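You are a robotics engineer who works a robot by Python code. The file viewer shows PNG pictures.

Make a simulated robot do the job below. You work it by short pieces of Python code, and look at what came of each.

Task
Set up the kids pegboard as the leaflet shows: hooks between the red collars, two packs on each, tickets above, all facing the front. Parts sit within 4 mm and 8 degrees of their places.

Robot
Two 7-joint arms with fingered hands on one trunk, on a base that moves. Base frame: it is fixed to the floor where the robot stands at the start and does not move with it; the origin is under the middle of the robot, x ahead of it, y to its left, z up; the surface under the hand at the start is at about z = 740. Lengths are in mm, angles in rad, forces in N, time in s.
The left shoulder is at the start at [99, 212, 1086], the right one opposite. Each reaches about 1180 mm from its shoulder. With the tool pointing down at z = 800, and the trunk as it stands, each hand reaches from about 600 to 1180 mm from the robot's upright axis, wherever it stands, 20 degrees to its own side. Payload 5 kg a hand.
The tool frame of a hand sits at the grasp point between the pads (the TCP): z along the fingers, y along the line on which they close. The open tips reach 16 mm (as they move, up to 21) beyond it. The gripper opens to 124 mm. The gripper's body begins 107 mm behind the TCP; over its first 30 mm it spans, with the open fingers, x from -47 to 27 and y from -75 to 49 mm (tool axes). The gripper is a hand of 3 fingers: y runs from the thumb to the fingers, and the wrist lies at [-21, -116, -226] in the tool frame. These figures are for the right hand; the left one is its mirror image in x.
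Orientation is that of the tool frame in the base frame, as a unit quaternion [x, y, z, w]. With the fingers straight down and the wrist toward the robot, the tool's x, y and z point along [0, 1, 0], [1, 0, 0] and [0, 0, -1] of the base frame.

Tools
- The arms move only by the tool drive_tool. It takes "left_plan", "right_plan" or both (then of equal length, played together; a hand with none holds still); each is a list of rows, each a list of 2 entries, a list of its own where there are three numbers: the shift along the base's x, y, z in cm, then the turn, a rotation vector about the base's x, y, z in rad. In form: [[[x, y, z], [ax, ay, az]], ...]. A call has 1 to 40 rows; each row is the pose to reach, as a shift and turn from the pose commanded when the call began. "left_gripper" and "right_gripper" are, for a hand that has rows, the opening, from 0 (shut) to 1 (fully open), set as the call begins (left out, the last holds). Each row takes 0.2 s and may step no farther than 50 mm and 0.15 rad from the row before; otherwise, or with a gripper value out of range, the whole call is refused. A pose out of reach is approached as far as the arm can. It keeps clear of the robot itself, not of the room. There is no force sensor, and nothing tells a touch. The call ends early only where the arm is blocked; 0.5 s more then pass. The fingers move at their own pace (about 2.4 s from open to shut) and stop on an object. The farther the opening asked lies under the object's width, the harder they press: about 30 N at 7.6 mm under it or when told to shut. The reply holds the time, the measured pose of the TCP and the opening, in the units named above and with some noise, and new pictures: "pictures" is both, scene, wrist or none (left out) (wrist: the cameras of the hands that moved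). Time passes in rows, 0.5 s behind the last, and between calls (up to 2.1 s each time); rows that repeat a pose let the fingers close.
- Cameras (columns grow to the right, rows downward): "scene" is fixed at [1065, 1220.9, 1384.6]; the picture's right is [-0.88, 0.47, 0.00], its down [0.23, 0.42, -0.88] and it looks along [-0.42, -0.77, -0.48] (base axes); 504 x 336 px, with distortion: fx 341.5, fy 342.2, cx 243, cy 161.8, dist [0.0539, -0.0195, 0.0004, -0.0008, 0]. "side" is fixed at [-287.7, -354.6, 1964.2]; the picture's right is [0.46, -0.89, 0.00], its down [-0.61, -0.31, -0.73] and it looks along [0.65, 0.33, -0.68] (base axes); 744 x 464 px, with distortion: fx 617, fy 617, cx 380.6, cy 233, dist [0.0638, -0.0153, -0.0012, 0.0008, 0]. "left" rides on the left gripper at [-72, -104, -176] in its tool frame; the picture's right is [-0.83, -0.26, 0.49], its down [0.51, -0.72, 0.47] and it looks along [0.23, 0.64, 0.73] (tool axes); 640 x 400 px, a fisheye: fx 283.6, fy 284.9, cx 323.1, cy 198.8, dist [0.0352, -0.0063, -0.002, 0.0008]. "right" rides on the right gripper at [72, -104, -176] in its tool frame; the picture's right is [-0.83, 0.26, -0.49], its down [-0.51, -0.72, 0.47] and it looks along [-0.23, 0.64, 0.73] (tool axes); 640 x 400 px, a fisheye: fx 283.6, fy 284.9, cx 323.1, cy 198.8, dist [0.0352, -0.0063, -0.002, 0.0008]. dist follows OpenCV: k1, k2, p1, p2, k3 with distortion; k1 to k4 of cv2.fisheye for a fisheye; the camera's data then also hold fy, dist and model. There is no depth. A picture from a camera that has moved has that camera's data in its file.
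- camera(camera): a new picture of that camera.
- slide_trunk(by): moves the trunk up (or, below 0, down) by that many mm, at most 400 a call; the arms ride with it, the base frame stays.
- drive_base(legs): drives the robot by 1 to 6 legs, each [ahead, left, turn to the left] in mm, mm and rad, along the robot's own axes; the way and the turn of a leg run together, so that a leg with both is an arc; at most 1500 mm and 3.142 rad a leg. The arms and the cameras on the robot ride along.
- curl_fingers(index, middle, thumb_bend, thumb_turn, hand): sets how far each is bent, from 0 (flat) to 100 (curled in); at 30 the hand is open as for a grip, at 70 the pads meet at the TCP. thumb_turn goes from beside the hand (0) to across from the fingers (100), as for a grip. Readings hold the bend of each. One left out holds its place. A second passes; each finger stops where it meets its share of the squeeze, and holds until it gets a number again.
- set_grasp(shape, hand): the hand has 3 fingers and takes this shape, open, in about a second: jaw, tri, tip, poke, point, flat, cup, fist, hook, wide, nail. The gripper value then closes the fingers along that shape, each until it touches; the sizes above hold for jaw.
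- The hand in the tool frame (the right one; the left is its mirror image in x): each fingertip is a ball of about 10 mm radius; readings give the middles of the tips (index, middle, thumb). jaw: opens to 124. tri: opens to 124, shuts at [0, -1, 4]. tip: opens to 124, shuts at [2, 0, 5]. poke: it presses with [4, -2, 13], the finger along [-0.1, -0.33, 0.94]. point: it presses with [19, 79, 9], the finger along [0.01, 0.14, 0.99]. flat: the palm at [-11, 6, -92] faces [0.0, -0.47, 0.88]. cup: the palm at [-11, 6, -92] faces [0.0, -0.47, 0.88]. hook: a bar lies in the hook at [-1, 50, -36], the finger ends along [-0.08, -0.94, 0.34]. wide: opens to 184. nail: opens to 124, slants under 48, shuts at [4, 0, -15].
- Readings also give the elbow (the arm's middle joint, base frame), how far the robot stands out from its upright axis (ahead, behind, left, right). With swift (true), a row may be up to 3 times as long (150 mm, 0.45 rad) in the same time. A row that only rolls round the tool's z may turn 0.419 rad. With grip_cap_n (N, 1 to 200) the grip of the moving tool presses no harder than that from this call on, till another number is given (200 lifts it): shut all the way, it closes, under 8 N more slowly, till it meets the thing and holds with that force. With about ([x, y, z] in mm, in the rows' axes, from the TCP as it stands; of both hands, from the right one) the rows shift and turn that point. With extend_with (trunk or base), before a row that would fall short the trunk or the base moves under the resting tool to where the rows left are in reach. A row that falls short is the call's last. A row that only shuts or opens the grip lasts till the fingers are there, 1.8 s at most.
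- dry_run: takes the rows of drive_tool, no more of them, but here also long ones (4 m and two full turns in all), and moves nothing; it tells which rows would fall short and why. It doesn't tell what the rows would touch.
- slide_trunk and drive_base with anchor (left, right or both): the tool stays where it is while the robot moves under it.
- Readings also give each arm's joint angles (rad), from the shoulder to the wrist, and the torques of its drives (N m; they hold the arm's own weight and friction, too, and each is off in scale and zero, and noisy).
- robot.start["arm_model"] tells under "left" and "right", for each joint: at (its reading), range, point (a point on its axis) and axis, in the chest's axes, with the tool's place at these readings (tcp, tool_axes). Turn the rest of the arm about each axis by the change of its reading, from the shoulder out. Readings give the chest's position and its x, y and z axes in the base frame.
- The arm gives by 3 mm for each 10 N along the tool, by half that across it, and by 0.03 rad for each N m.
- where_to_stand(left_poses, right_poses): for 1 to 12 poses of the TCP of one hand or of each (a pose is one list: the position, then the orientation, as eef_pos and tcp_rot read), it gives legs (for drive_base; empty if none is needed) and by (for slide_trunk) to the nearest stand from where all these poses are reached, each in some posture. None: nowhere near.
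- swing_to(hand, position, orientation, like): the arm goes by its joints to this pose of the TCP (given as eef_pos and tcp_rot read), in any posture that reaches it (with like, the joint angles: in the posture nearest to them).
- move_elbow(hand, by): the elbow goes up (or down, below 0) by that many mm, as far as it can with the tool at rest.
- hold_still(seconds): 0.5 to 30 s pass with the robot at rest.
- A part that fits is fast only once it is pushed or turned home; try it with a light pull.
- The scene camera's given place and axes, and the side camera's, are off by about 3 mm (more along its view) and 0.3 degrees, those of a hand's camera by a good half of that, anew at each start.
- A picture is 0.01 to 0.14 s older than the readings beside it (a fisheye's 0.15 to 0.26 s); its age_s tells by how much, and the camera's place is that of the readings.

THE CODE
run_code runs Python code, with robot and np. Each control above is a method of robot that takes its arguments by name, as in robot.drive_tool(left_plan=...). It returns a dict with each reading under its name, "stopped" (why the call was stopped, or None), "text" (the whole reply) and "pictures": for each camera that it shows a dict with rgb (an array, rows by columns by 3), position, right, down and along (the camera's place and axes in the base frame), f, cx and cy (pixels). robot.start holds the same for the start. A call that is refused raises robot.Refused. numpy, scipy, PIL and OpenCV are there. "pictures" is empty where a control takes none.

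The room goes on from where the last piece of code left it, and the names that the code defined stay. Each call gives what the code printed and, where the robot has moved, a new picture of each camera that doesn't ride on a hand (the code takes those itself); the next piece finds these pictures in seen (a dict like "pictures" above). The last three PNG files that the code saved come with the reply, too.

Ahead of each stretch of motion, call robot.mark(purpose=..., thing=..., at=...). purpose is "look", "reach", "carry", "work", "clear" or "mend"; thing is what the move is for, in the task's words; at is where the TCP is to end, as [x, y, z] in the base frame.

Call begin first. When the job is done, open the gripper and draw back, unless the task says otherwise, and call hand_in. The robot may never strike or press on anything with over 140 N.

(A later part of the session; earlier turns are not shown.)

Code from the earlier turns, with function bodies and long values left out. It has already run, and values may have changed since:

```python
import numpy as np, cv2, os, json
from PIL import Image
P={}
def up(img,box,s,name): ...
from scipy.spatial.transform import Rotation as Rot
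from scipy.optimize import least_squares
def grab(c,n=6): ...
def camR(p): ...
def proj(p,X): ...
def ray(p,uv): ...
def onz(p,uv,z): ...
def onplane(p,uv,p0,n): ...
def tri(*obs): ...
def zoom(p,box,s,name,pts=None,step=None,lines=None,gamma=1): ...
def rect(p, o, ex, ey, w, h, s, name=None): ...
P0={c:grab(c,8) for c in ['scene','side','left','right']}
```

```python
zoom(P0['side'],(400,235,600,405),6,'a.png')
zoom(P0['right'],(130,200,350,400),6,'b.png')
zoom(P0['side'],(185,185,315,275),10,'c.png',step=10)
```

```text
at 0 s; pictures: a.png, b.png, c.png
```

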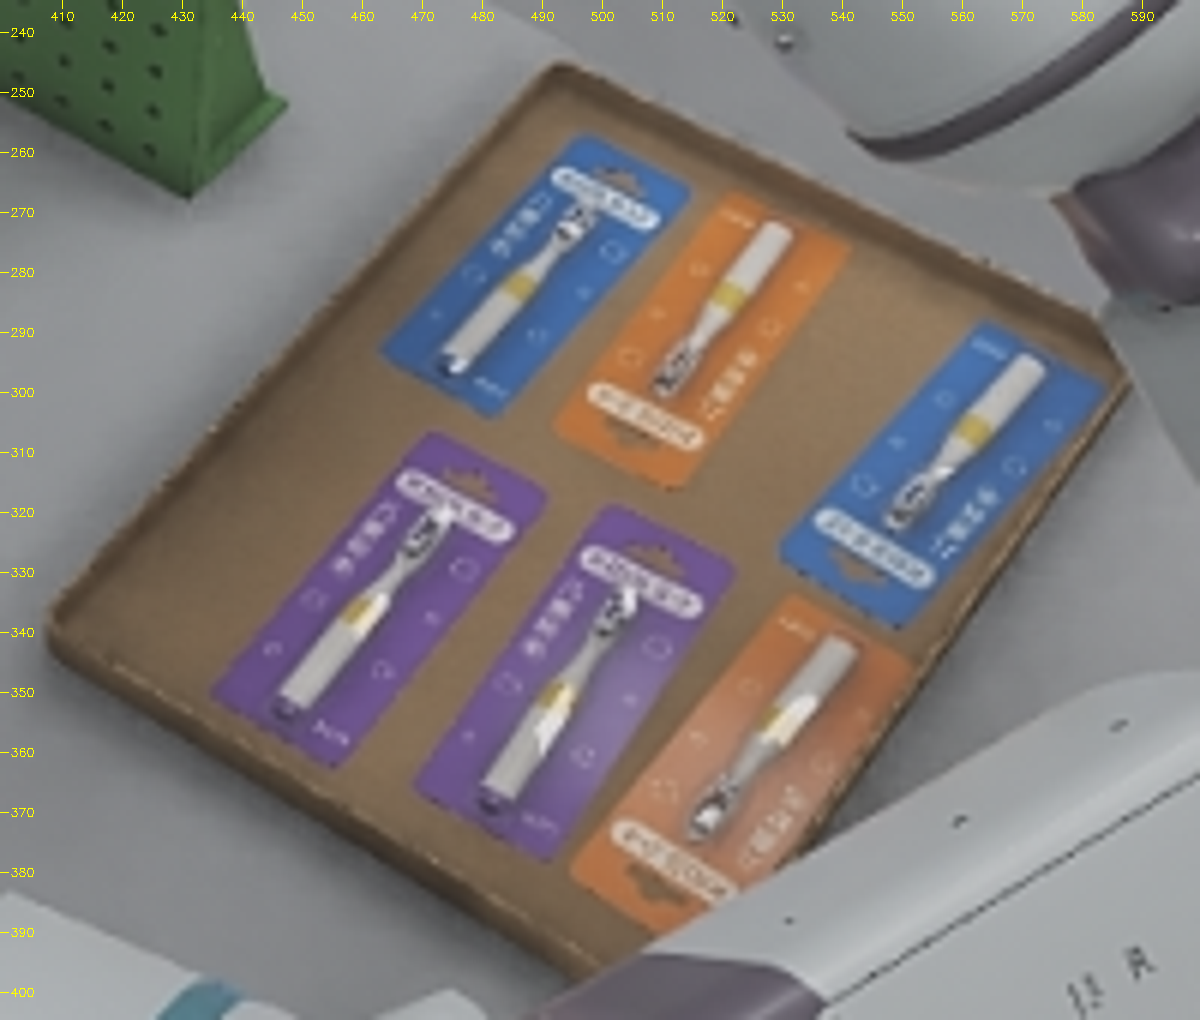

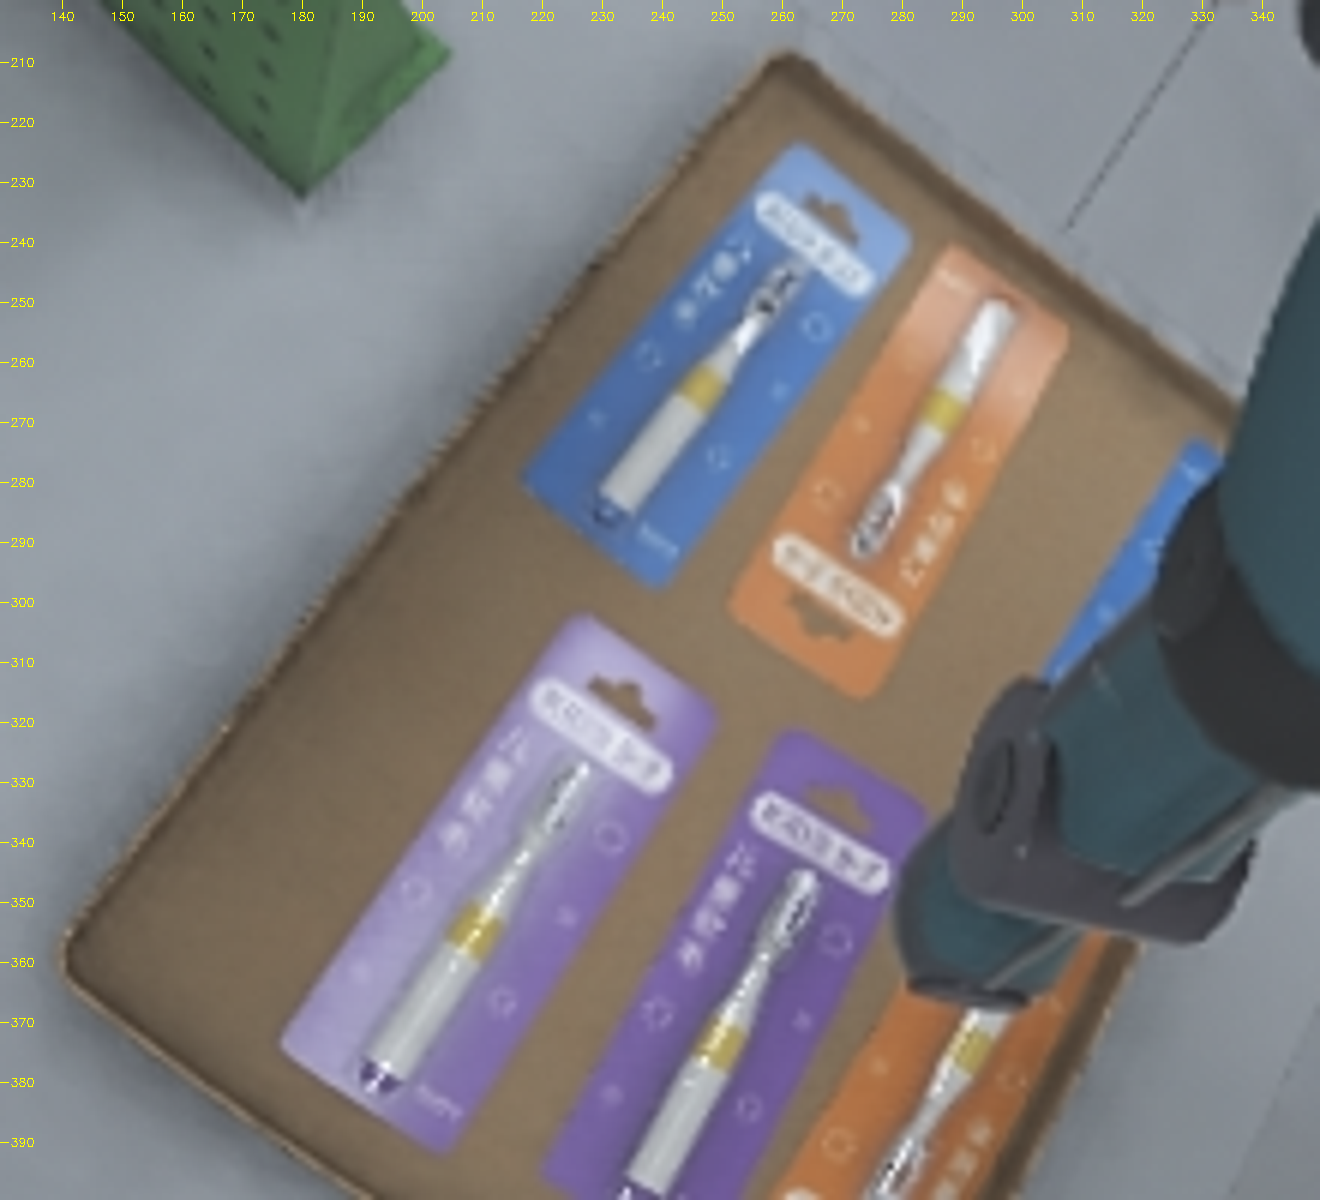

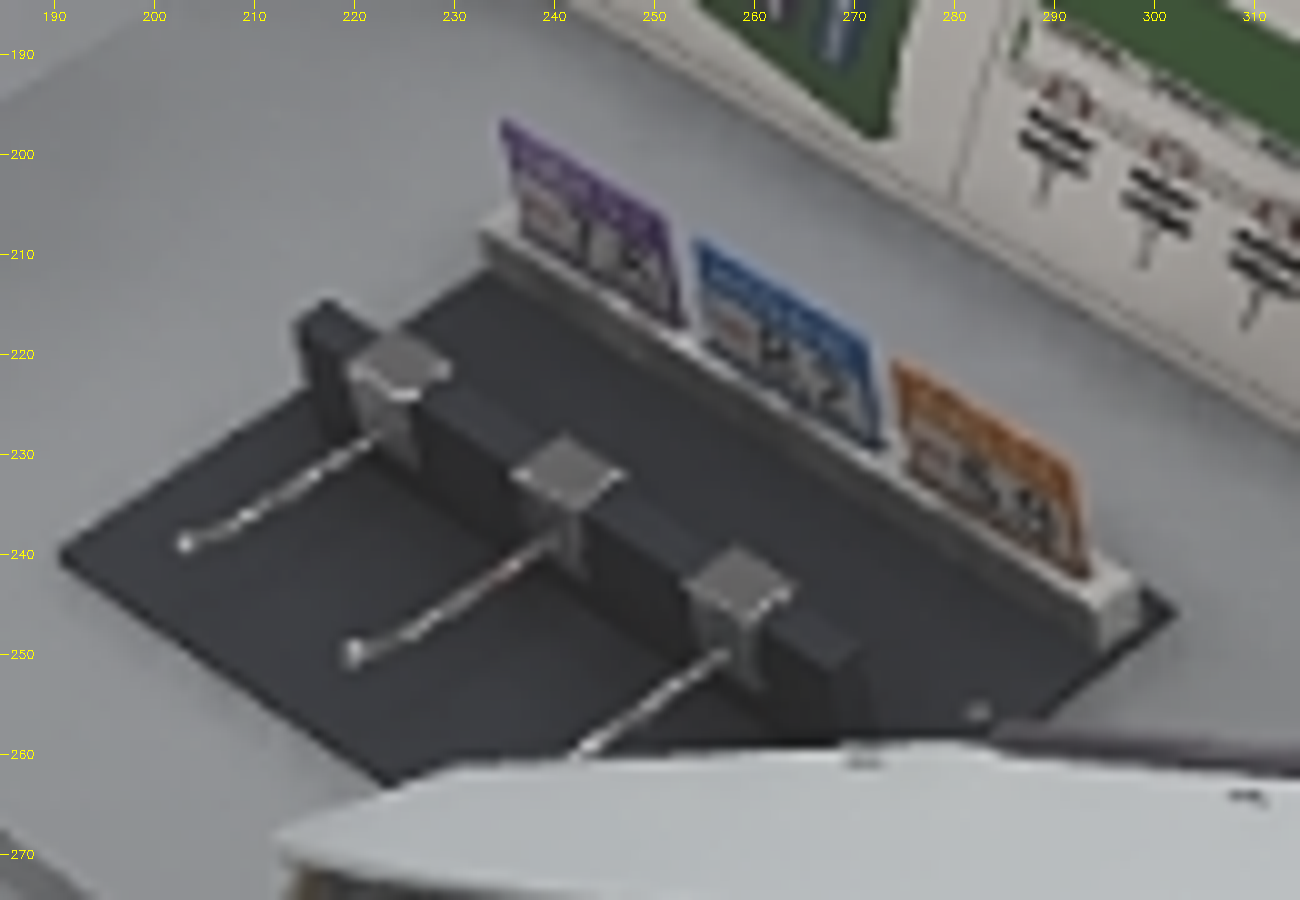

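```python
def Z(x0,y0,s): return lambda a,b: np.array([x0+(a+.5)/s-.5,y0+(b+.5)/s-.5])
S=Z(320,110,8);L=Z(405,45,6);R_=Z(50,0,5)
ps,pl,pr,pc=P0['side'],P0['left'],P0['right'],P0['scene']
pts={
'top FL':[S(143,92),L(87,468),None],
'top BL':[S(176,68),L(66,430),None],
'top FR':[S(953,478),L(1113,76),R_(783,588)],
'top BR':[S(986,453),L(1080,42),R_(835,558)],
'rail top FL':[S(72,390),L(218,801),R_(42,297)],
'rail top BL':[S(100,368),L(199,762),R_(76,280)],
'rail top FR':[S(851,797),L(1151,421),R_(606,915)],
'rail top BR':[S(879,770),L(1122,390),R_(643,888)],
'rail bot FR':[S(851,856),None,R_(603,968)],
'rail bot FL':[S(78,445),L(231,850),R_(52,345)],
'base FR':[S(891,1266),L(957,768),R_(652,1165)],
'base FL':[S(192,870),L(274,1036),R_(202,692)],
'c1':[S(167,432),L(354,733),R_(89,349)],
'c2':[S(246,470),L(463,690),R_(131,401)],
'c3':[S(402,552),L(677,610),R_(229,515)],
'c4':[S(486,593),L(778,572),R_(286,581)],
'c5':[S(651,680),L(963,493),R_(420,721)],
'c6':[S(738,724),L(1049,457),R_(497,803)],
's1l':[S(215,107),L(165,413),R_(194,28)],
's1r':[S(385,188),L(425,314),R_(294,113)],
's2l':[S(457,221),L(518,272),R_(340,158)],
's2r':[S(637,304),L(755,186),R_(484,282)],
's3l':[S(710,343),L(838,154),R_(547,343)],
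's3r':[S(905,433),L(1038,84),R_(738,506)],
}
for k,v in pts.items():
    print(k,*tri(*[(p,uv) for p,uv in zip([ps,pl,pr],v) if uv is not None]))
S2=Z(185,185,10);L2=Z(280,120,5);C2=Z(110,130,6)
pts2={
'h1top':[S2(400,366),L2(511,1136),C2(958,592)],
'h2top':[S2(568,473),L2(672,1102),C2(908,498)],
'h3top':[S2(741,584),L2(843,1061),C2(863,417)],
'h1tip':[S2(185,543),L2(546,1322),C2(1122,580)],
'h2tip':[S2(354,650),L2(709,1291),C2(1063,491)],
'h3tip':[None,L2(884,1253),C2(1012,408)],
'h1root':[S2(380,437),None,C2(990,618)],
'h2root':[S2(552,545),None,C2(938,525)],
'h3root':[S2(727,655),None,C2(890,441)],
'plate FL':[S2(58,553),L2(443,1339),C2(1184,730)],
'plate BR':[S2(1180,608),L2(931,812),C2(648,460)],
'plate FR':[None,L2(1035,1222),C2(978,404)],
'tick purple TL':[S2(500,118),L2(376,970),C2(820,668)],
'tick blue TL':[S2(694,238),L2(548,928),C2(768,555)],
'tick orange TL':[S2(892,358),L2(738,878),C2(722,460)],
'tick orange TR':[S2(1072,462),L2(908,829),C2(686,372)],
}
for k,v in pts2.items():
    print(k,*tri(*[(p,uv) for p,uv in zip([ps,pl,pc],v) if uv is not None]))
S3=Z(400,235,6);R3=Z(130,200,6)
for k,a,b in [('tray BL',(560,63),(790,50)),('tray FL',(48,625),(62,955)),('blue hole',(620,182),(832,215)),('or hole',(630,432),(820,620)),('pur hole',(470,485),(622,703)),('pur2 hole',(657,562),(838,808)),
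  ('blue yel',(517,288),(703,385)),('or yel',(728,298),(942,410)),('pur yel',(364,610),(476,930)),('pur2 yel',(560,697),(720,1046)),('blue BL',(378,350),(518,480)),('blue BR',(495,420),(660,595)),('pur BL',(209,692),(277,1045)),('pur BR',(333,770),(445,1157))]:
    print(k,*tri((ps,S3(*a)),(pr,R3(*b))))
```

```text
top FL [ 867.1  363.6 1085.3] [[-0.1, 0.1], [-0.1, -0.2]]
top BL [ 882.9  360.8 1085.4] [[-0.2, 0.3], [-0.2, -0.6]]
top FR [ 804.    50.8 1079.3] [[0.9, 1.1], [0.2, -0.1], [-1.5, -2.8]]
top BR [ 818.8   46.6 1080.2] [[0.9, 1.0], [0.2, -0.1], [-1.5, -2.6]]
rail top FL [830.6 371.1 985.9] [[1.3, 1.0], [-0.9, 0.1], [-1.3, -1.2]]
rail top BL [844.6 368.8 986.2] [[1.2, 1.2], [-0.8, 0.1], [-1.1, -1.5]]
rail top FR [764.   60.2 984.9] [[0.9, 0.4], [0.2, 0.2], [-1.4, -1.4]]
rail top BR [777.7  57.5 984.8] [[0.8, 0.9], [0.4, 0.1], [-1.2, -2.3]]
rail bot FR [758.7  56.8 967.3] [[1.0, 0.2], [-1.7, -0.7]]
rail bot FL [831.2 371.4 962.9] [[1.0, 1.0], [-1.2, -1.0], [-1.7, -0.3]]
base FR [805.7  51.3 744. ] [[0.6, 0.7], [0.3, -0.3], [-1.1, -1.1]]
base FL [873.5 362.2 743.7] [[0.9, 0.6], [-0.1, 0.3], [-0.7, -1.0]]
c1 [822.5 329.8 989.1] [[1.4, 0.8], [-0.5, 0.9], [-1.1, -1.7]]
c2 [815.8 297.1 989. ] [[1.2, 1.0], [-0.3, 0.7], [-1.0, -2.0]]
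c3 [800.9 232.2 989.2] [[1.2, 1.0], [-0.3, 0.2], [-1.4, -1.8]]
c4 [793.8 199.5 989. ] [[0.8, 1.2], [-0.2, -0.3], [-1.3, -2.0]]
c5 [780.1 135.  989.1] [[0.9, 0.8], [-0.0, -0.0], [-1.5, -1.8]]
c6 [773.  102.3 988.9] [[0.9, 1.0], [0.2, -0.0], [-1.4, -2.3]]
s1l [ 875.6  338.3 1078.7] [[1.3, 1.3], [-0.9, 0.4], [-0.9, -2.0]]
s1r [ 858.7  268.1 1080. ] [[1.0, 1.2], [-1.0, -0.5], [-1.4, -1.4]]
s2l [ 853.6  240.4 1079.5] [[0.9, 1.2], [-0.5, 0.1], [-0.8, -2.0]]
s2r [ 838.  170. 1080.] [[1.0, 1.5], [-0.7, -0.7], [-1.7, -2.2]]
s3l [ 832.   142.4 1079. ] [[1.0, 1.2], [-0.3, -0.2], [-1.5, -2.4]]
s3r [ 816.5   72.1 1079.7] [[0.7, 1.2], [-0.2, -0.7], [-1.6, -2.0]]
h1top [662.3 623.5 795.9] [[1.1, 0.1], [-0.7, 0.5], [0.5, -0.1]]
h2top [647.6 555.3 796.8] [[1.0, -0.1], [-0.5, 0.6], [0.4, -0.0]]
h3top [632.8 487.  796.8] [[1.0, 0.0], [-0.7, 0.6], [0.4, -0.1]]
h1tip [584.5 639.9 785.1] [[0.8, 0.3], [-0.8, 0.1], [0.4, -0.2]]
h2tip [571.3 572.5 786. ] [[0.7, 0.3], [-0.9, 0.4], [0.1, -0.2]]
h3tip [555.9 502.3 786.1] [[-0.1, 0.6], [-0.4, 0.0]]
h1root [648.7 627.5 778.6] [[0.0, -0.0], [0.0, 0.0]]
h2root [634.3 558.5 778.4] [[-0.2, 0.1], [-0.2, -0.1]]
h3root [620.2 489.5 779.3] [[-0.2, 0.1], [-0.2, -0.0]]
plate FL [592.7 699.9 748.2] [[0.9, 0.3], [-0.8, 0.6], [0.2, -0.1]]
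plate BR [717.2 407.9 749.1] [[0.2, 0.1], [-0.3, -0.1], [0.2, -0.1]]
plate FR [538.2 445.2 748.6] [[-0.1, 0.6], [-0.4, -0.0]]
tick purple TL [749.3 651.5 810.9] [[1.0, 0.2], [-1.0, 1.1], [-0.1, -0.2]]
tick blue TL [733.6 573.7 808.7] [[0.7, 0.0], [-0.6, 1.1], [-0.3, -0.1]]
tick orange TL [717.6 495.  806.1] [[0.9, 0.5], [-1.4, 1.1], [-0.3, -0.5]]
tick orange TR [701.6 424.7 810.1] [[0.8, 0.4], [-1.2, 0.6], [0.2, -0.4]]
tray BL [935.3 -74.5 777.4] [[0.5, -0.2], [-0.6, 0.2]]
tray FL [552.6   1.5 759.2] [[1.0, 0.2], [-1.3, -0.3]]
blue hole [ 897.3 -118.6  754.6] [[0.2, -0.1], [-0.3, 0.1]]
or hole [ 756.5 -170.7  757.8] [[0.2, -0.1], [-0.2, 0.0]]
pur hole [ 702.4 -120.8  753.8] [[0.4, -0.1], [-0.5, 0.0]]
pur2 hole [ 701.8 -201.6  750.4] [[0.1, -0.0], [-0.1, 0.0]]
blue yel [ 811.7 -101.3  758.9] [[0.5, -0.1], [-0.6, 0.1]]
or yel [ 846.5 -183.8  759.7] [[0.1, -0.0], [-0.1, 0.0]]
pur yel [ 616.6 -106.5  760.2] [[0.2, -0.0], [-0.2, 0.0]]
pur2 yel [ 613.4 -190.   758.8] [[0.0, -0.0], [-0.0, 0.0]]
blue BL [752.2 -60.  756.3] [[0.4, -0.0], [-0.5, 0.0]]
blue BR [ 740.4 -117.9  754. ] [[0.5, -0.1], [-0.6, 0.1]]
pur BL [557.9 -66.  751.1] [[0.6, 0.0], [-0.8, -0.1]]
pur BR [ 547.3 -123.8  750.2] [[0.9, -0.0], [-1.1, 0.0]]
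at 0 s; pictures: none, as the robot has not moved
```

```python
AM=robot.start['arm_model']
last=robot.start
def chest(r=None):
    r=r or last
    return np.array(r['chest position']),np.array(r['chest axes']).T
def fk(h,q,ch=None,all_=False):
    m=AM[h];R=np.eye(3);t=np.zeros(3);pts=[]
    for i in range(7):
        a=np.array(m['axis'][i]);a=a/np.linalg.norm(a);p=np.array(m['point'][i])
        pts.append(R@p+t)
        Ri=Rot.from_rotvec(a*(q[i]-m['at'][i])).as_matrix()
        t=R@(p-Ri@p)+t;R=R@Ri
    cp,cR=ch or chest()
    P=cR@(R@np.array(m['tcp'])+t)+cp;RR=cR@R@np.array(m['tool_axes']).T
    if all_: return P,RR,[cR@x+cp for x in pts]
    return P,RR
for h in['left','right']:
    P_,R_2,pp=fk(h,last[h+'_joint angles'],all_=True);print(P_.round(1),R_2.round(3),np.round(pp))
def ik(h,P,R,q0,ch=None,w=0.02):
    rg=np.array(AM[h]['range']);q0=np.clip(q0,rg[:,0]+1e-3,rg[:,1]-1e-3)
    def f(q):
        p,r=fk(h,q,ch);return np.r_[(p-P)/100,Rot.from_matrix(r@R.T).as_rotvec()*2,w*(q-q0)]
    s=least_squares(f,q0,bounds=(rg[:,0],rg[:,1]));e=f(s.x)
    return s.x,np.linalg.norm(e[:3])*100,np.linalg.norm(e[3:6])/2
# leaflet plane
S4=Z(210,80,8)
BR=tri((ps,S4(872,1203)),(pl,L2(864,668)));print(BR)
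TR=tri((pl,L2(644,58)),(pc,C2(125,68)));print(TR)
BL=tri((ps,S4(92,745)),(pc,C2(708,1232)));print(BL)
for k,a,b in [('g TL',(645,768),(476,598)),('g BL',(622,840),(497,645)),('g TR',(915,917),(772,497)),('g BR',(895,988),(788,548)),('4',(860,430),(446,261)),('fin BR',(512,955),(478,762))]:
    print(k,tri((ps,S4(*a)),(pl,L2(*b))))
```

```text
[ 678.2  517.6 1209.9] [[-0.     1.    -0.002]
 [ 1.     0.     0.001]
 [ 0.001 -0.002 -1.   ]] [[  99.  128. 1087.]
 [  99.  211. 1087.]
 [ 169.  336. 1068.]
 [ 349.  620. 1056.]
 [ 431.  614. 1177.]
 [ 563.  539. 1436.]
 [ 596.  539. 1392.]]
[ 696.5 -108.6 1128.3] [[ 0.     1.    -0.   ]
 [ 1.    -0.    -0.001]
 [-0.001 -0.    -1.   ]] [[  99. -128. 1087.]
 [  99. -212. 1087.]
 [ 216. -296. 1078.]
 [ 504. -469. 1079.]
 [ 552. -367. 1172.]
 [ 581. -130. 1354.]
 [ 614. -130. 1310.]]
(array([790.8, 401.7, 750.1]), [[-0.2, 0.1], [0.0, -0.3]])
(array([ 938. ,  368.7, 1007.3]), [[0.0, 0.0], [-0.0, -0.0]])
(array([880.2, 816.2, 750.6]), [[0.5, -0.2], [0.8, 0.2]])
g TL (array([870. , 537.5, 845.8]), [[0.3, -0.2], [-0.1, 0.4]])
g BL (array([858. , 542.3, 819.1]), [[0.5, -0.2], [-0.1, 0.7]])
g TR (array([841.5, 405.7, 845.8]), [[0.2, -0.1], [-0.0, 0.3]])
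g BR (array([829.8, 409.1, 820.1]), [[0.1, -0.1], [-0.0, 0.1]])
4 (array([929.1, 471. , 978.2]), [[0.1, -0.2], [0.1, 0.3]])
fin BR (array([835. , 582.9, 765.1]), [[0.5, -0.2], [-0.2, 0.6]])
at 0 s; pictures: none, as the robot has not moved
```

```python
u=np.array([0.2105,0.9776,0]);u/=np.linalg.norm(u);n=np.array([u[1],-u[0],0]);ez=np.array([0,0,1.])
lup=TR[0]-BR[0];lup-=u*(lup@u);H=np.linalg.norm(lup);lup/=H;print(H,lup)
LO=BR[0]+lup*H+u*425
a=rect(ps,LO,-u,-lup,425,H,3);b=rect(pl,LO,-u,-lup,425,H,3)
Image.fromarray(a).save('a.png');Image.fromarray(b).save('b.png')
def RM(x,z):
    z=np.array(z,float);z/=np.linalg.norm(z);x=np.array(x,float);x=x-z*(x@z);x/=np.linalg.norm(x);return np.c_[x,np.cross(z,x),z]
def show(h,P,R,q0,ch=None,tag=''):
    q,e,ea=ik(h,np.array(P,float),R,q0,ch)
    pp=fk(h,q,ch,True)[2]
    print(tag,h,np.round(P),'q',q.round(2),'err',round(e,1),round(ea,3),'elbow',pp[3].round(),'wrist',pp[5].round());return q
cp,cR=chest()
for dy,dx in [(0,0),(150,0),(250,0)]:
    ch=(cp+[dx,dy,0],cR);print('---',dx,dy)
    q=np.array(last['right_joint angles'])
    for P_ in [(620,-107,760),(815,-101,760)]: q=show('right',P_,RM(n,-ez),q,ch,'pick far')
    for P_ in [(690,137,890),(770,122,890),(812,315,890)]: q=show('right',P_,RM(ez,n),q,ch,'hang A')
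    q=np.array(last['right_joint angles'])
    for P_ in [(640,-280,760),(840,-290,760)]: q=show('right',P_,RM(-n,-ez),q,ch,'pick near')
    for P_ in [(690,137,890),(770,122,890),(812,315,890)]: q=show('right',P_,RM(ez,n),q,ch,'hang A')
    q=np.array(last['right_joint angles'])
    for P_ in [(690,137,890),(770,122,890),(812,315,890)]: q=show('right',P_,RM(-ez,n),q,ch,'hang B')
    q=np.array(last['left_joint angles'])
    for P_ in [(620,632,785),(590,495,785),(790,320,1000),(745,125,1000)]: q=show('left',P_,RM(n,-ez),q,ch,'hook')
    q=np.array(last['left_joint angles'])
    for P_ in [(740,615,800),(710,460,800),(867,303,1140),(824,107,1140)]: q=show('left',P_,RM(u,-ez),q,ch,'ticket')
```

```text
-79. 714.] wrist [574. 283. 869.]
hang A right [812 315 890] q [ 1.58 -0.4  -1.29  1.03 -0.83 -2.01  3.  ] err 17.6 0.153 elbow [452.   7. 845.] wrist [593. 426. 866.]
pick near right [ 640 -280  760] q [ 1.14  0.98 -0.42  1.95  1.58 -1.42 -0.74] err 0.0 0.0 elbow [ 264. -602.  860.] wrist [ 637. -398.  986.]
pick near right [ 840 -290  760] q [ 1.53  0.68 -0.58  1.33  1.48 -1.55 -1.  ] err 0.0 0.0 elbow [ 418. -497.  870.] wrist [ 836. -408.  986.]
hang A right [690 137 890] q [ 0.88 -0.4  -0.81  1.64  1.41  1.68 -0.53] err 0.0 0.0 elbow [229.  -1. 676.] wrist [494. 298. 869.]
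hang A right [770 122 890] q [ 1.01 -0.4  -0.71  1.51  1.5   1.62 -0.48] err 0.0 0.0 elbow [283.  -4. 696.] wrist [574. 283. 869.]
hang A right [812 315 890] q [ 1.59 -0.4  -1.3   1.02  2.33  2.01 -0.12] err 16.9 0.154 elbow [453.   7. 848.] wrist [594. 427. 864.]
hang B right [690 137 890] q [ 2.28  0.26 -2.08  2.21 -0.25 -1.54  0.44] err 0.0 0.0 elbow [ 569. -307. 1106.] wrist [445.  71. 911.]
hang B right [770 122 890] q [ 2.31  0.32 -2.09  2.07 -0.27 -1.35  0.49] err 0.0 0.0 elbow [ 562. -334. 1118.] wrist [525.  56. 911.]
hang B right [812 315 890] q [ 2.24 -0.05 -1.98  1.64 -0.13 -1.28  0.44] err 0.0 0.0 elbow [ 576. -156. 1090.] wrist [567. 249. 911.]
hook left [620 632 785] q [ 1.18  1.1  -0.18  1.29  1.72 -2.01 -1.72] err 0.0 0.0 elbow [246. 635. 915.] wrist [ 665.  741. 1011.]
hook left [590 495 785] q [ 0.98  1.09 -0.1   1.68  1.81 -1.86 -1.43] err 0.0 0.0 elbow [210. 634. 889.] wrist [ 635.  604. 1011.]
hook left [ 790  320 1000] q [ 1.86  0.69 -0.58  1.29  1.74 -2.01 -1.13] err 0.0 0.0 elbow [468. 503. 989.] wrist [ 835.  429. 1226.]
hook left [ 745  125 1000] q [ 1.82  0.54 -0.63  1.56  1.72 -1.86 -0.79] err 0.0 0.0 elbow [502. 438. 958.] wrist [ 790.  234. 1226.]
ticket left [740 615 800] q [ 1.    0.97  0.1   1.58  1.11 -1.4  -0.24] err 0.0 0.0 elbow [227. 609. 851.] wrist [ 631.  660. 1026.]
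ticket left [710 460 800] q [ 0.93  0.89  0.05  1.93  0.98 -1.47  0.06] err 0.0 0.0 elbow [221. 586. 812.] wrist [ 601.  505. 1026.]
ticket left [ 867  303 1140] q [ 1.93  0.51 -0.34  1.48  0.8  -1.93  0.14] err 0.0 0.0 elbow [ 515.  436. 1006.] wrist [ 758.  348. 1366.]
ticket left [ 824  107 1140] q [ 1.96  0.34 -0.51  1.65  0.78 -2.01  0.47] err 0.0 0.0 elbow [ 550.  354. 1007.] wrist [ 715.  152. 1366.]
--- 0 150
pick far right [ 620 -107  760] q [ 2.2   0.82 -1.8   2.05  1.39 -2.01  3.  ] err 1.1 0.013 elbow [ 451. -389. 1078.] wrist [625.   8. 986.]
pick far right [ 815 -101  760] q [ 2.22  0.58 -1.81  1.47  1.31 -1.92  2.65] err 0.0 0.0 elbow [ 519. -295. 1084.] wrist [818.  17. 986.]
hang A right [690 137 890] q [ 1.12  0.08 -1.01  1.95 -1.32 -2.01  2.55] err 0.0 0.0 elbow [342. -70. 673.] wrist [494. 298. 869.]
hang A right [770 122 890] q [ 1.19  0.08 -0.92  1.81 -1.21 -1.91  2.63] err 0.0 0.0 elbow [372. -70. 692.] wrist [574. 283. 869.]
hang A right [812 315 890] q [ 1.33 -0.29 -0.97  1.3  -1.25 -1.93  2.79] err 0.0 0.0 elbow [405. 103. 756.] wrist [616. 476. 869.]
pick near right [ 640 -280  760] q [ 0.96  0.84  0.05  1.76  1.51 -1.77 -1.02] err 0.0 0.0 elbow [ 236. -419.  797.] wrist [ 637. -398.  986.]
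pick near right [ 840 -290  760] q [ 1.49  0.64 -0.23  1.11  1.29 -1.79 -1.27] err 0.0 0.0 elbow [ 417. -341.  860.] wrist [ 836. -408.  986.]
hang A right [690 137 890] q [ 0.65 -0.4  -0.56  1.95  1.37  1.29 -0.61] err 0.0 0.0 elbow [138. 142. 654.] wrist [494. 298. 869.]
hang A right [770 122 890] q [ 0.81 -0.4  -0.44  1.81  1.44  1.26 -0.59] err 0.0 0.0 elbow [208. 139. 665.] wrist [574. 283. 869.]
hang A right [812 315 890] q [ 1.19 -0.4  -0.77  1.3   1.64  1.74 -0.39] err 0.0 0.0 elbow [349. 148. 735.] wrist [616. 476. 869.]
hang B right [690 137 890] q [ 2.02  0.74 -1.88  2.38 -0.47 -1.27  0.2 ] err 0.0 0.0 elbow [ 467. -360. 1008.] wrist [445.  71. 911.]
hang B right [770 122 890] q [ 2.06  0.76 -1.85  2.22 -0.44 -1.09  0.27] err 0.0 0.0 elbow [ 464. -368. 1025.] wrist [525.  56. 911.]
hang B right [812 315 890] q [ 2.04  0.33 -1.78  1.92 -0.31 -1.2   0.21] err 0.0 0.0 elbow [ 556. -184. 1004.] wrist [567. 249. 911.]
hook left [620 632 785] q [ 1.07  0.92 -0.03  1.62  1.66 -2.01 -1.39] err 0.0 0.0 elbow [257. 740. 838.] wrist [ 665.  741. 1011.]
hook left [590 495 785] q [ 1.03  0.82 -0.08  1.9   1.66 -1.92 -1.12] err 0.0 0.0 elbow [261. 709. 798.] wrist [ 635.  604. 1011.]
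hook left [ 790  320 1000] q [ 1.81  0.46 -0.48  1.39  1.59 -2.01 -0.92] err 0.0 0.0 elbow [515. 557. 948.] wrist [ 835.  429. 1226.]
hook left [ 745  125 1000] q [ 1.8   0.24 -0.58  1.52  1.5  -1.89 -0.67] err 0.0 0.0 elbow [544. 455. 931.] wrist [ 790.  234. 1226.]
ticket left [740 615 800] q [ 1.03  1.01 -0.14  1.85  1.05 -1.34  0.12] err 0.0 0.0 elbow [233. 764. 863.] wrist [ 631.  660. 1026.]
ticket left [710 460 800] q [ 1.1   0.87 -0.28  2.09  0.85 -1.5   0.39] err 0.0 0.0 elbow [273. 720. 819.] wrist [ 601.  505. 1026.]
ticket left [ 867  303 1140] q [ 1.99  0.4  -0.52  1.52  0.8  -1.91  0.38] err 0.0 0.0 elbow [ 544.  529. 1022.] wrist [ 758.  348. 1366.]
ticket left [ 824  107 1140] q [ 2.03  0.14 -0.65  1.55  0.7  -1.98  0.61] err 0.0 0.0 elbow [ 574.  408. 1033.] wrist [ 715.  152. 1366.]
--- 0 250
pick far right [ 620 -107  760] q [ 2.16  1.02 -1.75  2.06  1.25 -2.01  2.82] err 0.0 0.0 elbow [ 380. -350. 1069.] wrist [623.  11. 986.]
pick far right [ 815 -101  760] q [ 2.18  0.73 -1.76  1.49  1.2  -1.91  2.51] err 0.0 0.0 elbow [ 479. -255. 1073.] wrist [818.  17. 986.]
hang A right [690 137 890] q [ 1.11  0.29 -0.96  2.1  -1.18 -2.01  2.59] err 0.0 0.0 elbow [334. -71. 683.] wrist [494. 298. 869.]
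hang A right [770 122 890] q [ 1.18  0.28 -0.88  1.95 -1.08 -1.9   2.66] err 0.0 0.0 elbow [362. -68. 700.] wrist [574. 283. 869.]
hang A right [812 315 890] q [ 1.32 -0.08 -0.99  1.54 -1.16 -1.95  2.73] err 0.0 0.0 elbow [415. 105. 732.] wrist [616. 476. 869.]
pick near right [ 640 -280  760] q [ 0.97  0.87  0.15  1.58  1.5  -1.87 -1.2 ] err 0.0 0.0 elbow [ 235. -330.  811.] wrist [ 637. -398.  986.]
pick near right [ 840 -290  760] q [ 1.59  0.67 -0.18  0.85  1.22 -1.85 -1.49] err 0.0 0.0 elbow [ 430. -254.  899.] wrist [ 836. -408.  986.]
hang A right [690 137 890] q [ 0.59 -0.4  -0.38  2.1   1.46  1.08 -0.68] err 0.0 0.0 elbow [113. 237. 650.] wrist [494. 298. 869.]
hang A right [770 122 890] q [ 0.76 -0.4  -0.26  1.95  1.53  1.06 -0.67] err 0.0 0.0 elbow [188. 231. 657.] wrist [574. 283. 869.]
hang A right [812 315 890] q [ 1.   -0.4  -0.56  1.54  1.49  1.47 -0.49] err 0.0 0.0 elbow [283. 242. 693.] wrist [616. 476. 869.]
hang B right [690 137 890] q [ 1.79  1.04 -1.63  2.43 -0.53 -0.99  0.13] err 0.0 0.0 elbow [ 349. -356.  975.] wrist [445.  71. 911.]
hang B right [770 122 890] q [ 1.84  1.01 -1.6   2.25 -0.49 -0.84  0.19] err 0.0 0.0 elbow [ 363. -349.  985.] wrist [525.  56. 911.]
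hang B right [812 315 890] q [ 1.87  0.56 -1.6   2.04 -0.37 -1.06  0.06] err 0.0 0.0 elbow [ 500. -187.  948.] wrist [567. 249. 911.]
hook left [620 632 785] q [ 1.09  0.83 -0.1   1.78  1.65 -1.95 -1.21] err 0.0 0.0 elbow [276. 813. 812.] wrist [ 665.  741. 1011.]
hook left [590 495 785] q [ 1.1   0.71 -0.21  2.    1.58 -1.88 -0.96] err 0.0 0.0 elbow [298. 766. 774.] wrist [ 635.  604. 1011.]
hook left [ 790  320 1000] q [ 1.8   0.28 -0.45  1.4   1.46 -2.01 -0.83] err 0.0 0.0 elbow [538. 579. 933.] wrist [ 835.  429. 1226.]
hook left [ 745  125 1000] q [ 1.81  0.05 -0.57  1.44  1.35 -1.89 -0.64] err 0.0 0.0 elbow [553. 464. 931.] wrist [ 790.  234. 1226.]
ticket left [740 615 800] q [ 1.16  0.99 -0.35  1.96  0.96 -1.36  0.33] err 0.0 0.0 elbow [266. 854. 867.] wrist [ 631.  660. 1026.]
ticket left [710 460 800] q [ 1.25  0.78 -0.51  2.14  0.75 -1.56  0.57] err 0.0 0.0 elbow [329. 787. 819.] wrist [ 601.  505. 1026.]
ticket left [ 867  303 1140] q [ 2.04  0.29 -0.64  1.49  0.79 -1.89  0.5 ] err 0.0 0.0 elbow [ 563.  577. 1041.] wrist [ 758.  348. 1366.]
ticket left [ 824  107 1140] q [ 2.1   0.02 -0.75  1.42  0.69 -1.92  0.7 ] err 0.0 0.0 elbow [ 578.  445. 1062.] wrist [ 715.  152. 1366.]
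at 0 s; pictures: a.png, b.png
```

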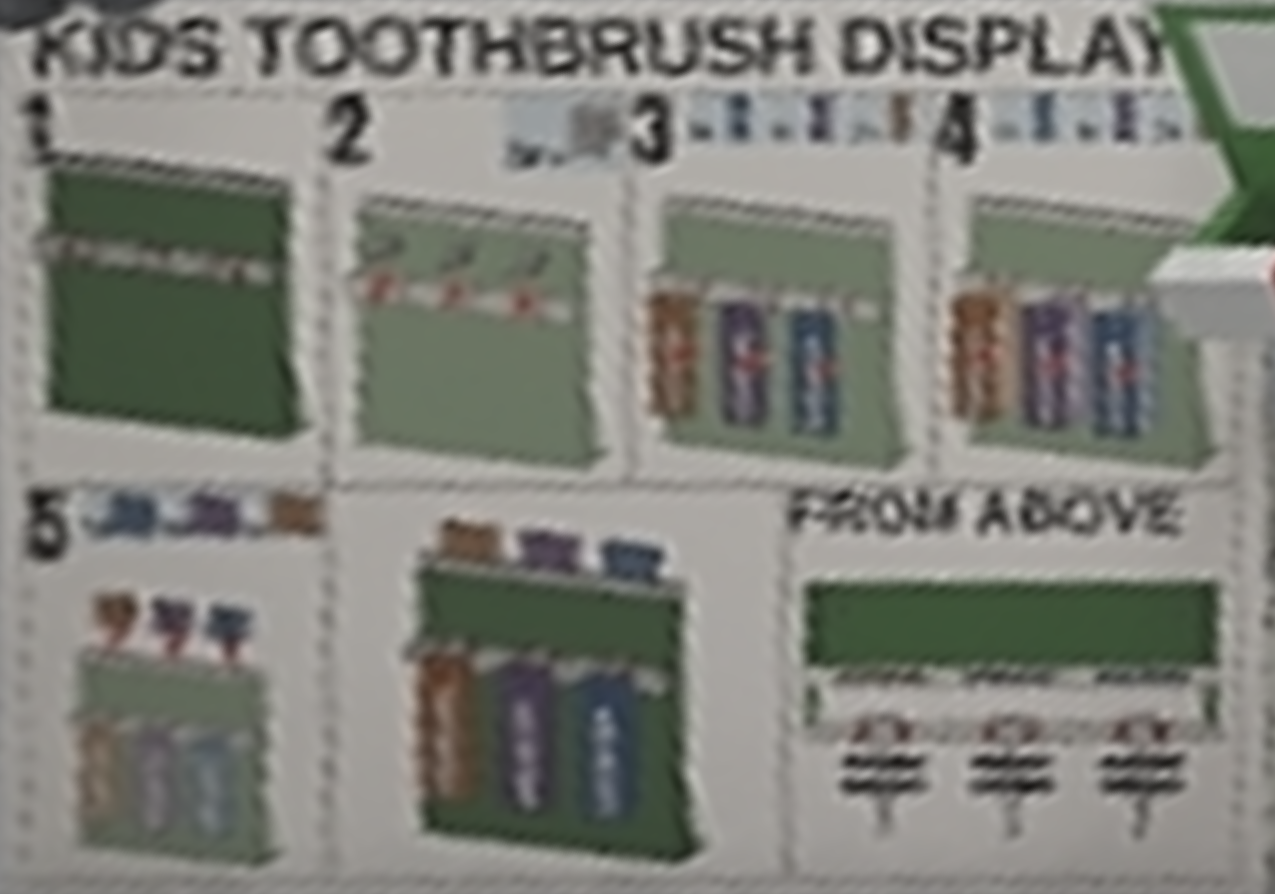

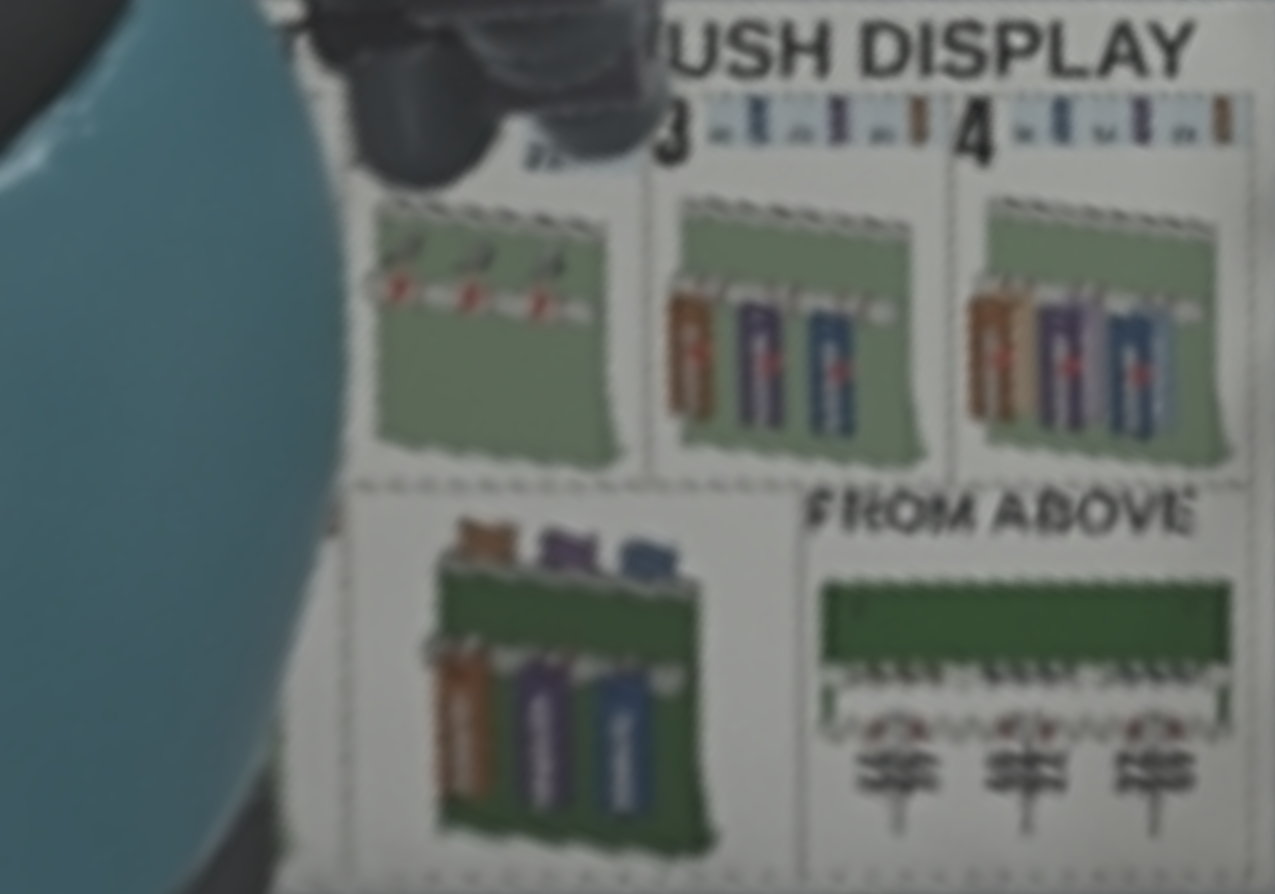

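```python
rng=np.random.default_rng(0)
def sols(h,P,R,ch=None,N=40):
    rg=np.array(AM[h]['range']);out=[]
    for i in range(N):
        q0=rng.uniform(rg[:,0],rg[:,1]);q0[3]=1.6;q0[5]=-rng.uniform(.5,1.9)
        q,e,ea=ik(h,np.array(P,float),R,q0,ch,w=0.003)
        if e<1 and ea<0.01 and q[5]<0:
            m=np.min(np.minimum(q-rg[:,0],rg[:,1]-q));out.append((m,q,fk(h,q,ch,True)[2][3]))
    out.sort(key=lambda a:-a[0]);return out
def hookR(roll): return RM(-n,-ez*np.cos(roll)-u*np.sin(roll))
for roll in [0,.3,.6]:
  for P_ in [(620,632,785),(590,495,785),(790,320,1010),(745,125,1010)]:
    s=sols('left',P_,hookR(roll),N=14)
    print(roll,P_,[(round(m,2),q.round(2).tolist(),e.round().tolist()) for m,q,e in s[:1]])
for P_ in [(846,-184,765),(830,-305,765),(625,-278,765)]:
    s=sols('right',P_,RM(n,-ez),N=25)
    print(P_,[(round(m,2),q.round(2).tolist(),e.round().tolist()) for m,q,e in s[:2]])
for i in range(3):
    r=robot.camera(camera='left');print(r.keys() if i==0 else '',r.get('left_eef_pos'),r['pictures']['left']['position'],r['pictures']['left']['along'])
```

```text
0 (620, 632, 785) [(np.float64(0.5), [-0.09, 1.71, 0.48, 1.96, 0.95, -1.5, 1.93], [179.0, 683.0, 1128.0])]
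0 (590, 495, 785) [(np.float64(0.32), [-0.22, 1.86, 0.57, 2.19, 1.03, -1.61, 2.26], [237.0, 664.0, 1167.0])]
0 (790, 320, 1010) [(np.float64(0.06), [-0.51, 2.35, 1.29, 1.7, 1.33, -1.94, 2.12], [433.0, 526.0, 1227.0])]
0 (745, 125, 1010) [(np.float64(0.0), [2.63, 0.5, -1.82, 1.74, 1.55, -2.01, 2.46], [499.0, 411.0, 1261.0])]
0.3 (620, 632, 785) [(np.float64(0.5), [2.02, 1.52, -1.49, 1.81, 1.19, -1.51, 1.68], [159.0, 687.0, 1079.0])]
0.3 (590, 495, 785) [(np.float64(0.42), [-0.04, 1.78, 0.45, 2.09, 1.28, -1.44, 2.05], [195.0, 677.0, 1155.0])]
0.3 (790, 320, 1010) [(np.float64(0.18), [-0.22, 2.39, 0.88, 1.62, 1.76, -1.56, 2.03], [390.0, 520.0, 1312.0])]
0.3 (745, 125, 1010) [(np.float64(0.23), [2.74, 0.59, -1.92, 1.73, 1.76, -1.73, 2.39], [463.0, 450.0, 1288.0])]
0.6 (620, 632, 785) [(np.float64(0.64), [-0.11, 1.68, 0.55, 1.63, 1.6, -1.37, 1.49], [171.0, 685.0, 1120.0])]
0.6 (590, 495, 785) [(np.float64(0.5), [1.75, 1.51, -1.21, 1.95, 1.47, -1.51, 1.8], [163.0, 687.0, 1070.0])]
0.6 (790, 320, 1010) [(np.float64(0.27), [-0.27, 2.3, 0.93, 1.53, 1.96, -1.51, 1.89], [378.0, 550.0, 1281.0])]
0.6 (745, 125, 1010) [(np.float64(0.06), [-0.25, 2.51, 0.98, 1.71, 2.06, -1.41, 2.23], [422.0, 472.0, 1327.0])]
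(846, -184, 765) [(np.float64(0.05), [2.18, 0.43, -1.75, 1.32, 1.3, -1.96, 2.64], [548.0, -381.0, 1072.0]), (np.float64(0.0), [2.6, 0.16, -2.57, 1.32, 1.96, -1.44, 2.61], [549.0, -269.0, 1245.0])]
(830, -305, 765) [(np.float64(0.05), [-0.89, 2.51, 1.29, 1.43, 1.3, -1.87, 2.56], [506.0, -466.0, 1096.0]), (np.float64(0.04), [1.46, -0.36, 0.42, 1.43, -1.3, -1.87, 1.13], [454.0, -57.0, 803.0])]
(625, -278, 765) [(np.float64(0.02), [2.31, 0.84, -1.93, 2.05, 1.42, -1.93, 2.99], [444.0, -544.0, 1113.0]), (np.float64(0.0), [-0.39, 2.57, 0.63, 2.05, 1.66, -1.48, 3.0], [466.0, -455.0, 1279.0])]
dict_keys(['stopped', 'text', 'taken', 'pictures']) None [ 573.9  445.5 1386.7] [ 0.6414  0.2313 -0.7314]
 None [ 573.9  445.5 1386.7] [ 0.6414  0.2313 -0.7314]
 None [ 573.9  445.5 1386.7] [ 0.6414  0.2313 -0.7314]
at 0 s; pictures: none, as the robot has not moved
```

```python
def meas(h,r=None):
    r=r or last
    return np.array(r[h+'_eef_pos'],float),Rot.from_quat(r[h+'_tcp_rot']).as_matrix()
R0=RM([0,1,0],[0,0,-1])
CMD={'left':(meas('left')[0],R0.copy()),'right':(meas('right')[0],R0.copy())}
def rv(Ra,Rb): return Rot.from_matrix(Rb@Ra.T).as_rotvec()
def lerp(a,b,t): return (a[0]+(b[0]-a[0])*t, Rot.from_rotvec(rv(a[1],b[1])*t).as_matrix()@a[1])
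def path(start,wps,v=42,w=0.13,blend=40,nrows=None,acc=3):
    W=[start]+[(np.array(p,float),R) for p,R in wps]
    d=lambda a,b:max(np.linalg.norm(b[0]-a[0])/v,np.linalg.norm(rv(a[1],b[1]))/w,1e-6)
    bl=blend if isinstance(blend,(list,tuple)) else [blend]*(len(W)-2)
    D=[W[0]];cur=W[0]
    for i in range(1,len(W)):
        if i<len(W)-1:
            l0=max(np.linalg.norm(W[i][0]-W[i-1][0]),1e-6);l1=max(np.linalg.norm(W[i+1][0]-W[i][0]),1e-6)
            a=lerp(W[i],W[i-1],min(.5,bl[i-1]/l0));b=lerp(W[i],W[i+1],min(.5,bl[i-1]/l1))
            D+=[lerp(cur,a,t) for t in np.linspace(0,1,30)[1:]]
            D+=[lerp(lerp(a,W[i],t),lerp(W[i],b,t),t) for t in np.linspace(0,1,20)[1:]];cur=b
        else: D+=[lerp(cur,W[i],t) for t in np.linspace(0,1,30)[1:]]
    s=np.r_[0,np.cumsum([d(a,b) for a,b in zip(D[:-1],D[1:])])]
    N=nrows or 1
    while True:
        k=np.arange(N);sp=np.minimum(1,np.minimum((k+1)/acc,(N-k)/(acc+1)))
        if nrows or sp.sum()>=s[-1]: break
        N+=1
    ss=np.cumsum(sp)/sp.sum()*s[-1];out=[]
    for x in ss:
        j=min(np.searchsorted(s,x),len(s)-1);j=max(j,1);out.append(lerp(D[j-1],D[j],np.clip((x-s[j-1])/(s[j]-s[j-1]),0,1)))
    out[-1]=W[-1]
    return out
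def rows(h,poses):
    p0,Rr=CMD[h];return [[((p-p0)/10).round(4).tolist(),rv(Rr,R).round(5).tolist()] for p,R in poses]
LOG=[]
def status(h,r=None):
    r=r or last;p,R=meas(h,r)
    print(h,'t',r['time'],'pos',p,'d',(p-CMD[h][0]).round(1),'drot',rv(CMD[h][1],R).round(3),'open',r[h+'_opening'],'q',np.round(r[h+'_joint angles'],2),'elbow',np.round(r[h+'_elbow']),'stopped',r['stopped'])
def play(left=None,right=None,lg=None,rg=None,**kw):
    global last
    a={};N=max(len(left or []),len(right or []))
    for h,ps_,g in [('left',left,lg),('right',right,rg)]:
        if ps_:
            ps_=list(ps_)+[ps_[-1]]*(N-len(ps_));a[h+'_plan']=rows(h,ps_)
            if g is not None:a[h+'_gripper']=float(g)
    r=robot.drive_tool(**a,**kw);last=r;LOG.append(r)
    for h,ps_ in [('left',left),('right',right)]:
        if ps_: CMD[h]=ps_[-1];status(h,r)
    if r['stopped'] or 'short' in r['text']: print(r['text'])
    return r
def dry(h,wps):
    r=robot.dry_run(**{h+'_plan':rows(h,[(np.array(p,float),R) for p,R in wps])});print(r['text']);return r
for roll in [0.35,0.6]:
    Rh=hookR(roll)
    dry('left',[((600,520,880),Rh),((605,493,785),Rh),((605,493,860),Rh),((680,300,1030),Rh),((745,125,1010),Rh),((745,125,965),Rh),((700,300,1030),Rh),((635,630,785),Rh),((700,400,1030),Rh),((790,320,965),Rh)])
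```

```text
every row is in reach
left fingertips at the last pose, as now bent (base frame): [[812.0, 383.0, 936.0], [788.0, 388.0, 936.0], [775.0, 254.0, 987.0]]
every row is in reach
left fingertips at the last pose, as now bent (base frame): [[810.0, 374.0, 921.0], [786.0, 379.0, 920.0], [777.0, 262.0, 1004.0]]
at 0 s; pictures: scene, side
```

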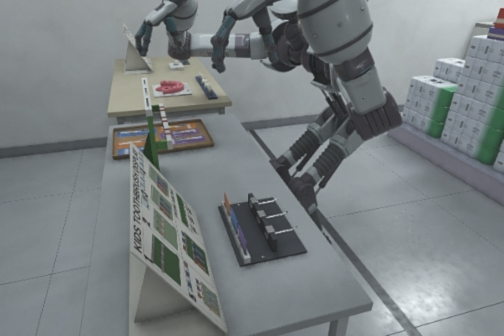

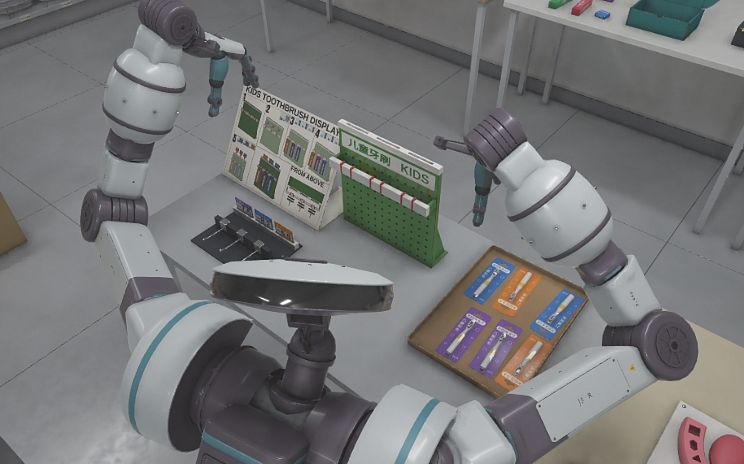

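```python
ROLL=0.35;Rh=hookR(ROLL)
g1=np.array([648.7,627.0,780])-n*28
robot.mark(purpose='reach',thing='hook',at=g1.round().tolist())
pre=g1-Rh[:,2]*65
pp=path(CMD['left'],[(pre-Rh[:,2]*70,Rh),(pre,Rh)],blend=60)
print(len(pp))
r=play(left=pp,lg=0.25)
print(r['left_fingertips'],r['left_bend'],r['chest position'])
A1=grab('left');zoom(A1,(0,0,640,400),2,'a.png',step=40)
```

```text
15
left t 3.5 pos [625.8 653.6 840.8] d [-0.2 -1.1 -0.3] drot [ 0.002  0.003 -0.002] open 29.6 q [ 1.38  1.49 -0.68  1.74  1.22 -1.65  1.55] elbow [ 161.  686. 1060.] stopped None
[[-8.5, 25.3, 5.0], [15.9, 24.9, 4.9], [0.1, -27.0, 4.3]] [60.0, 60.0, 60.0, 100.0] [83.1, -0.2, 1098.0]
at 4 s; pictures: scene, side, a.png
```

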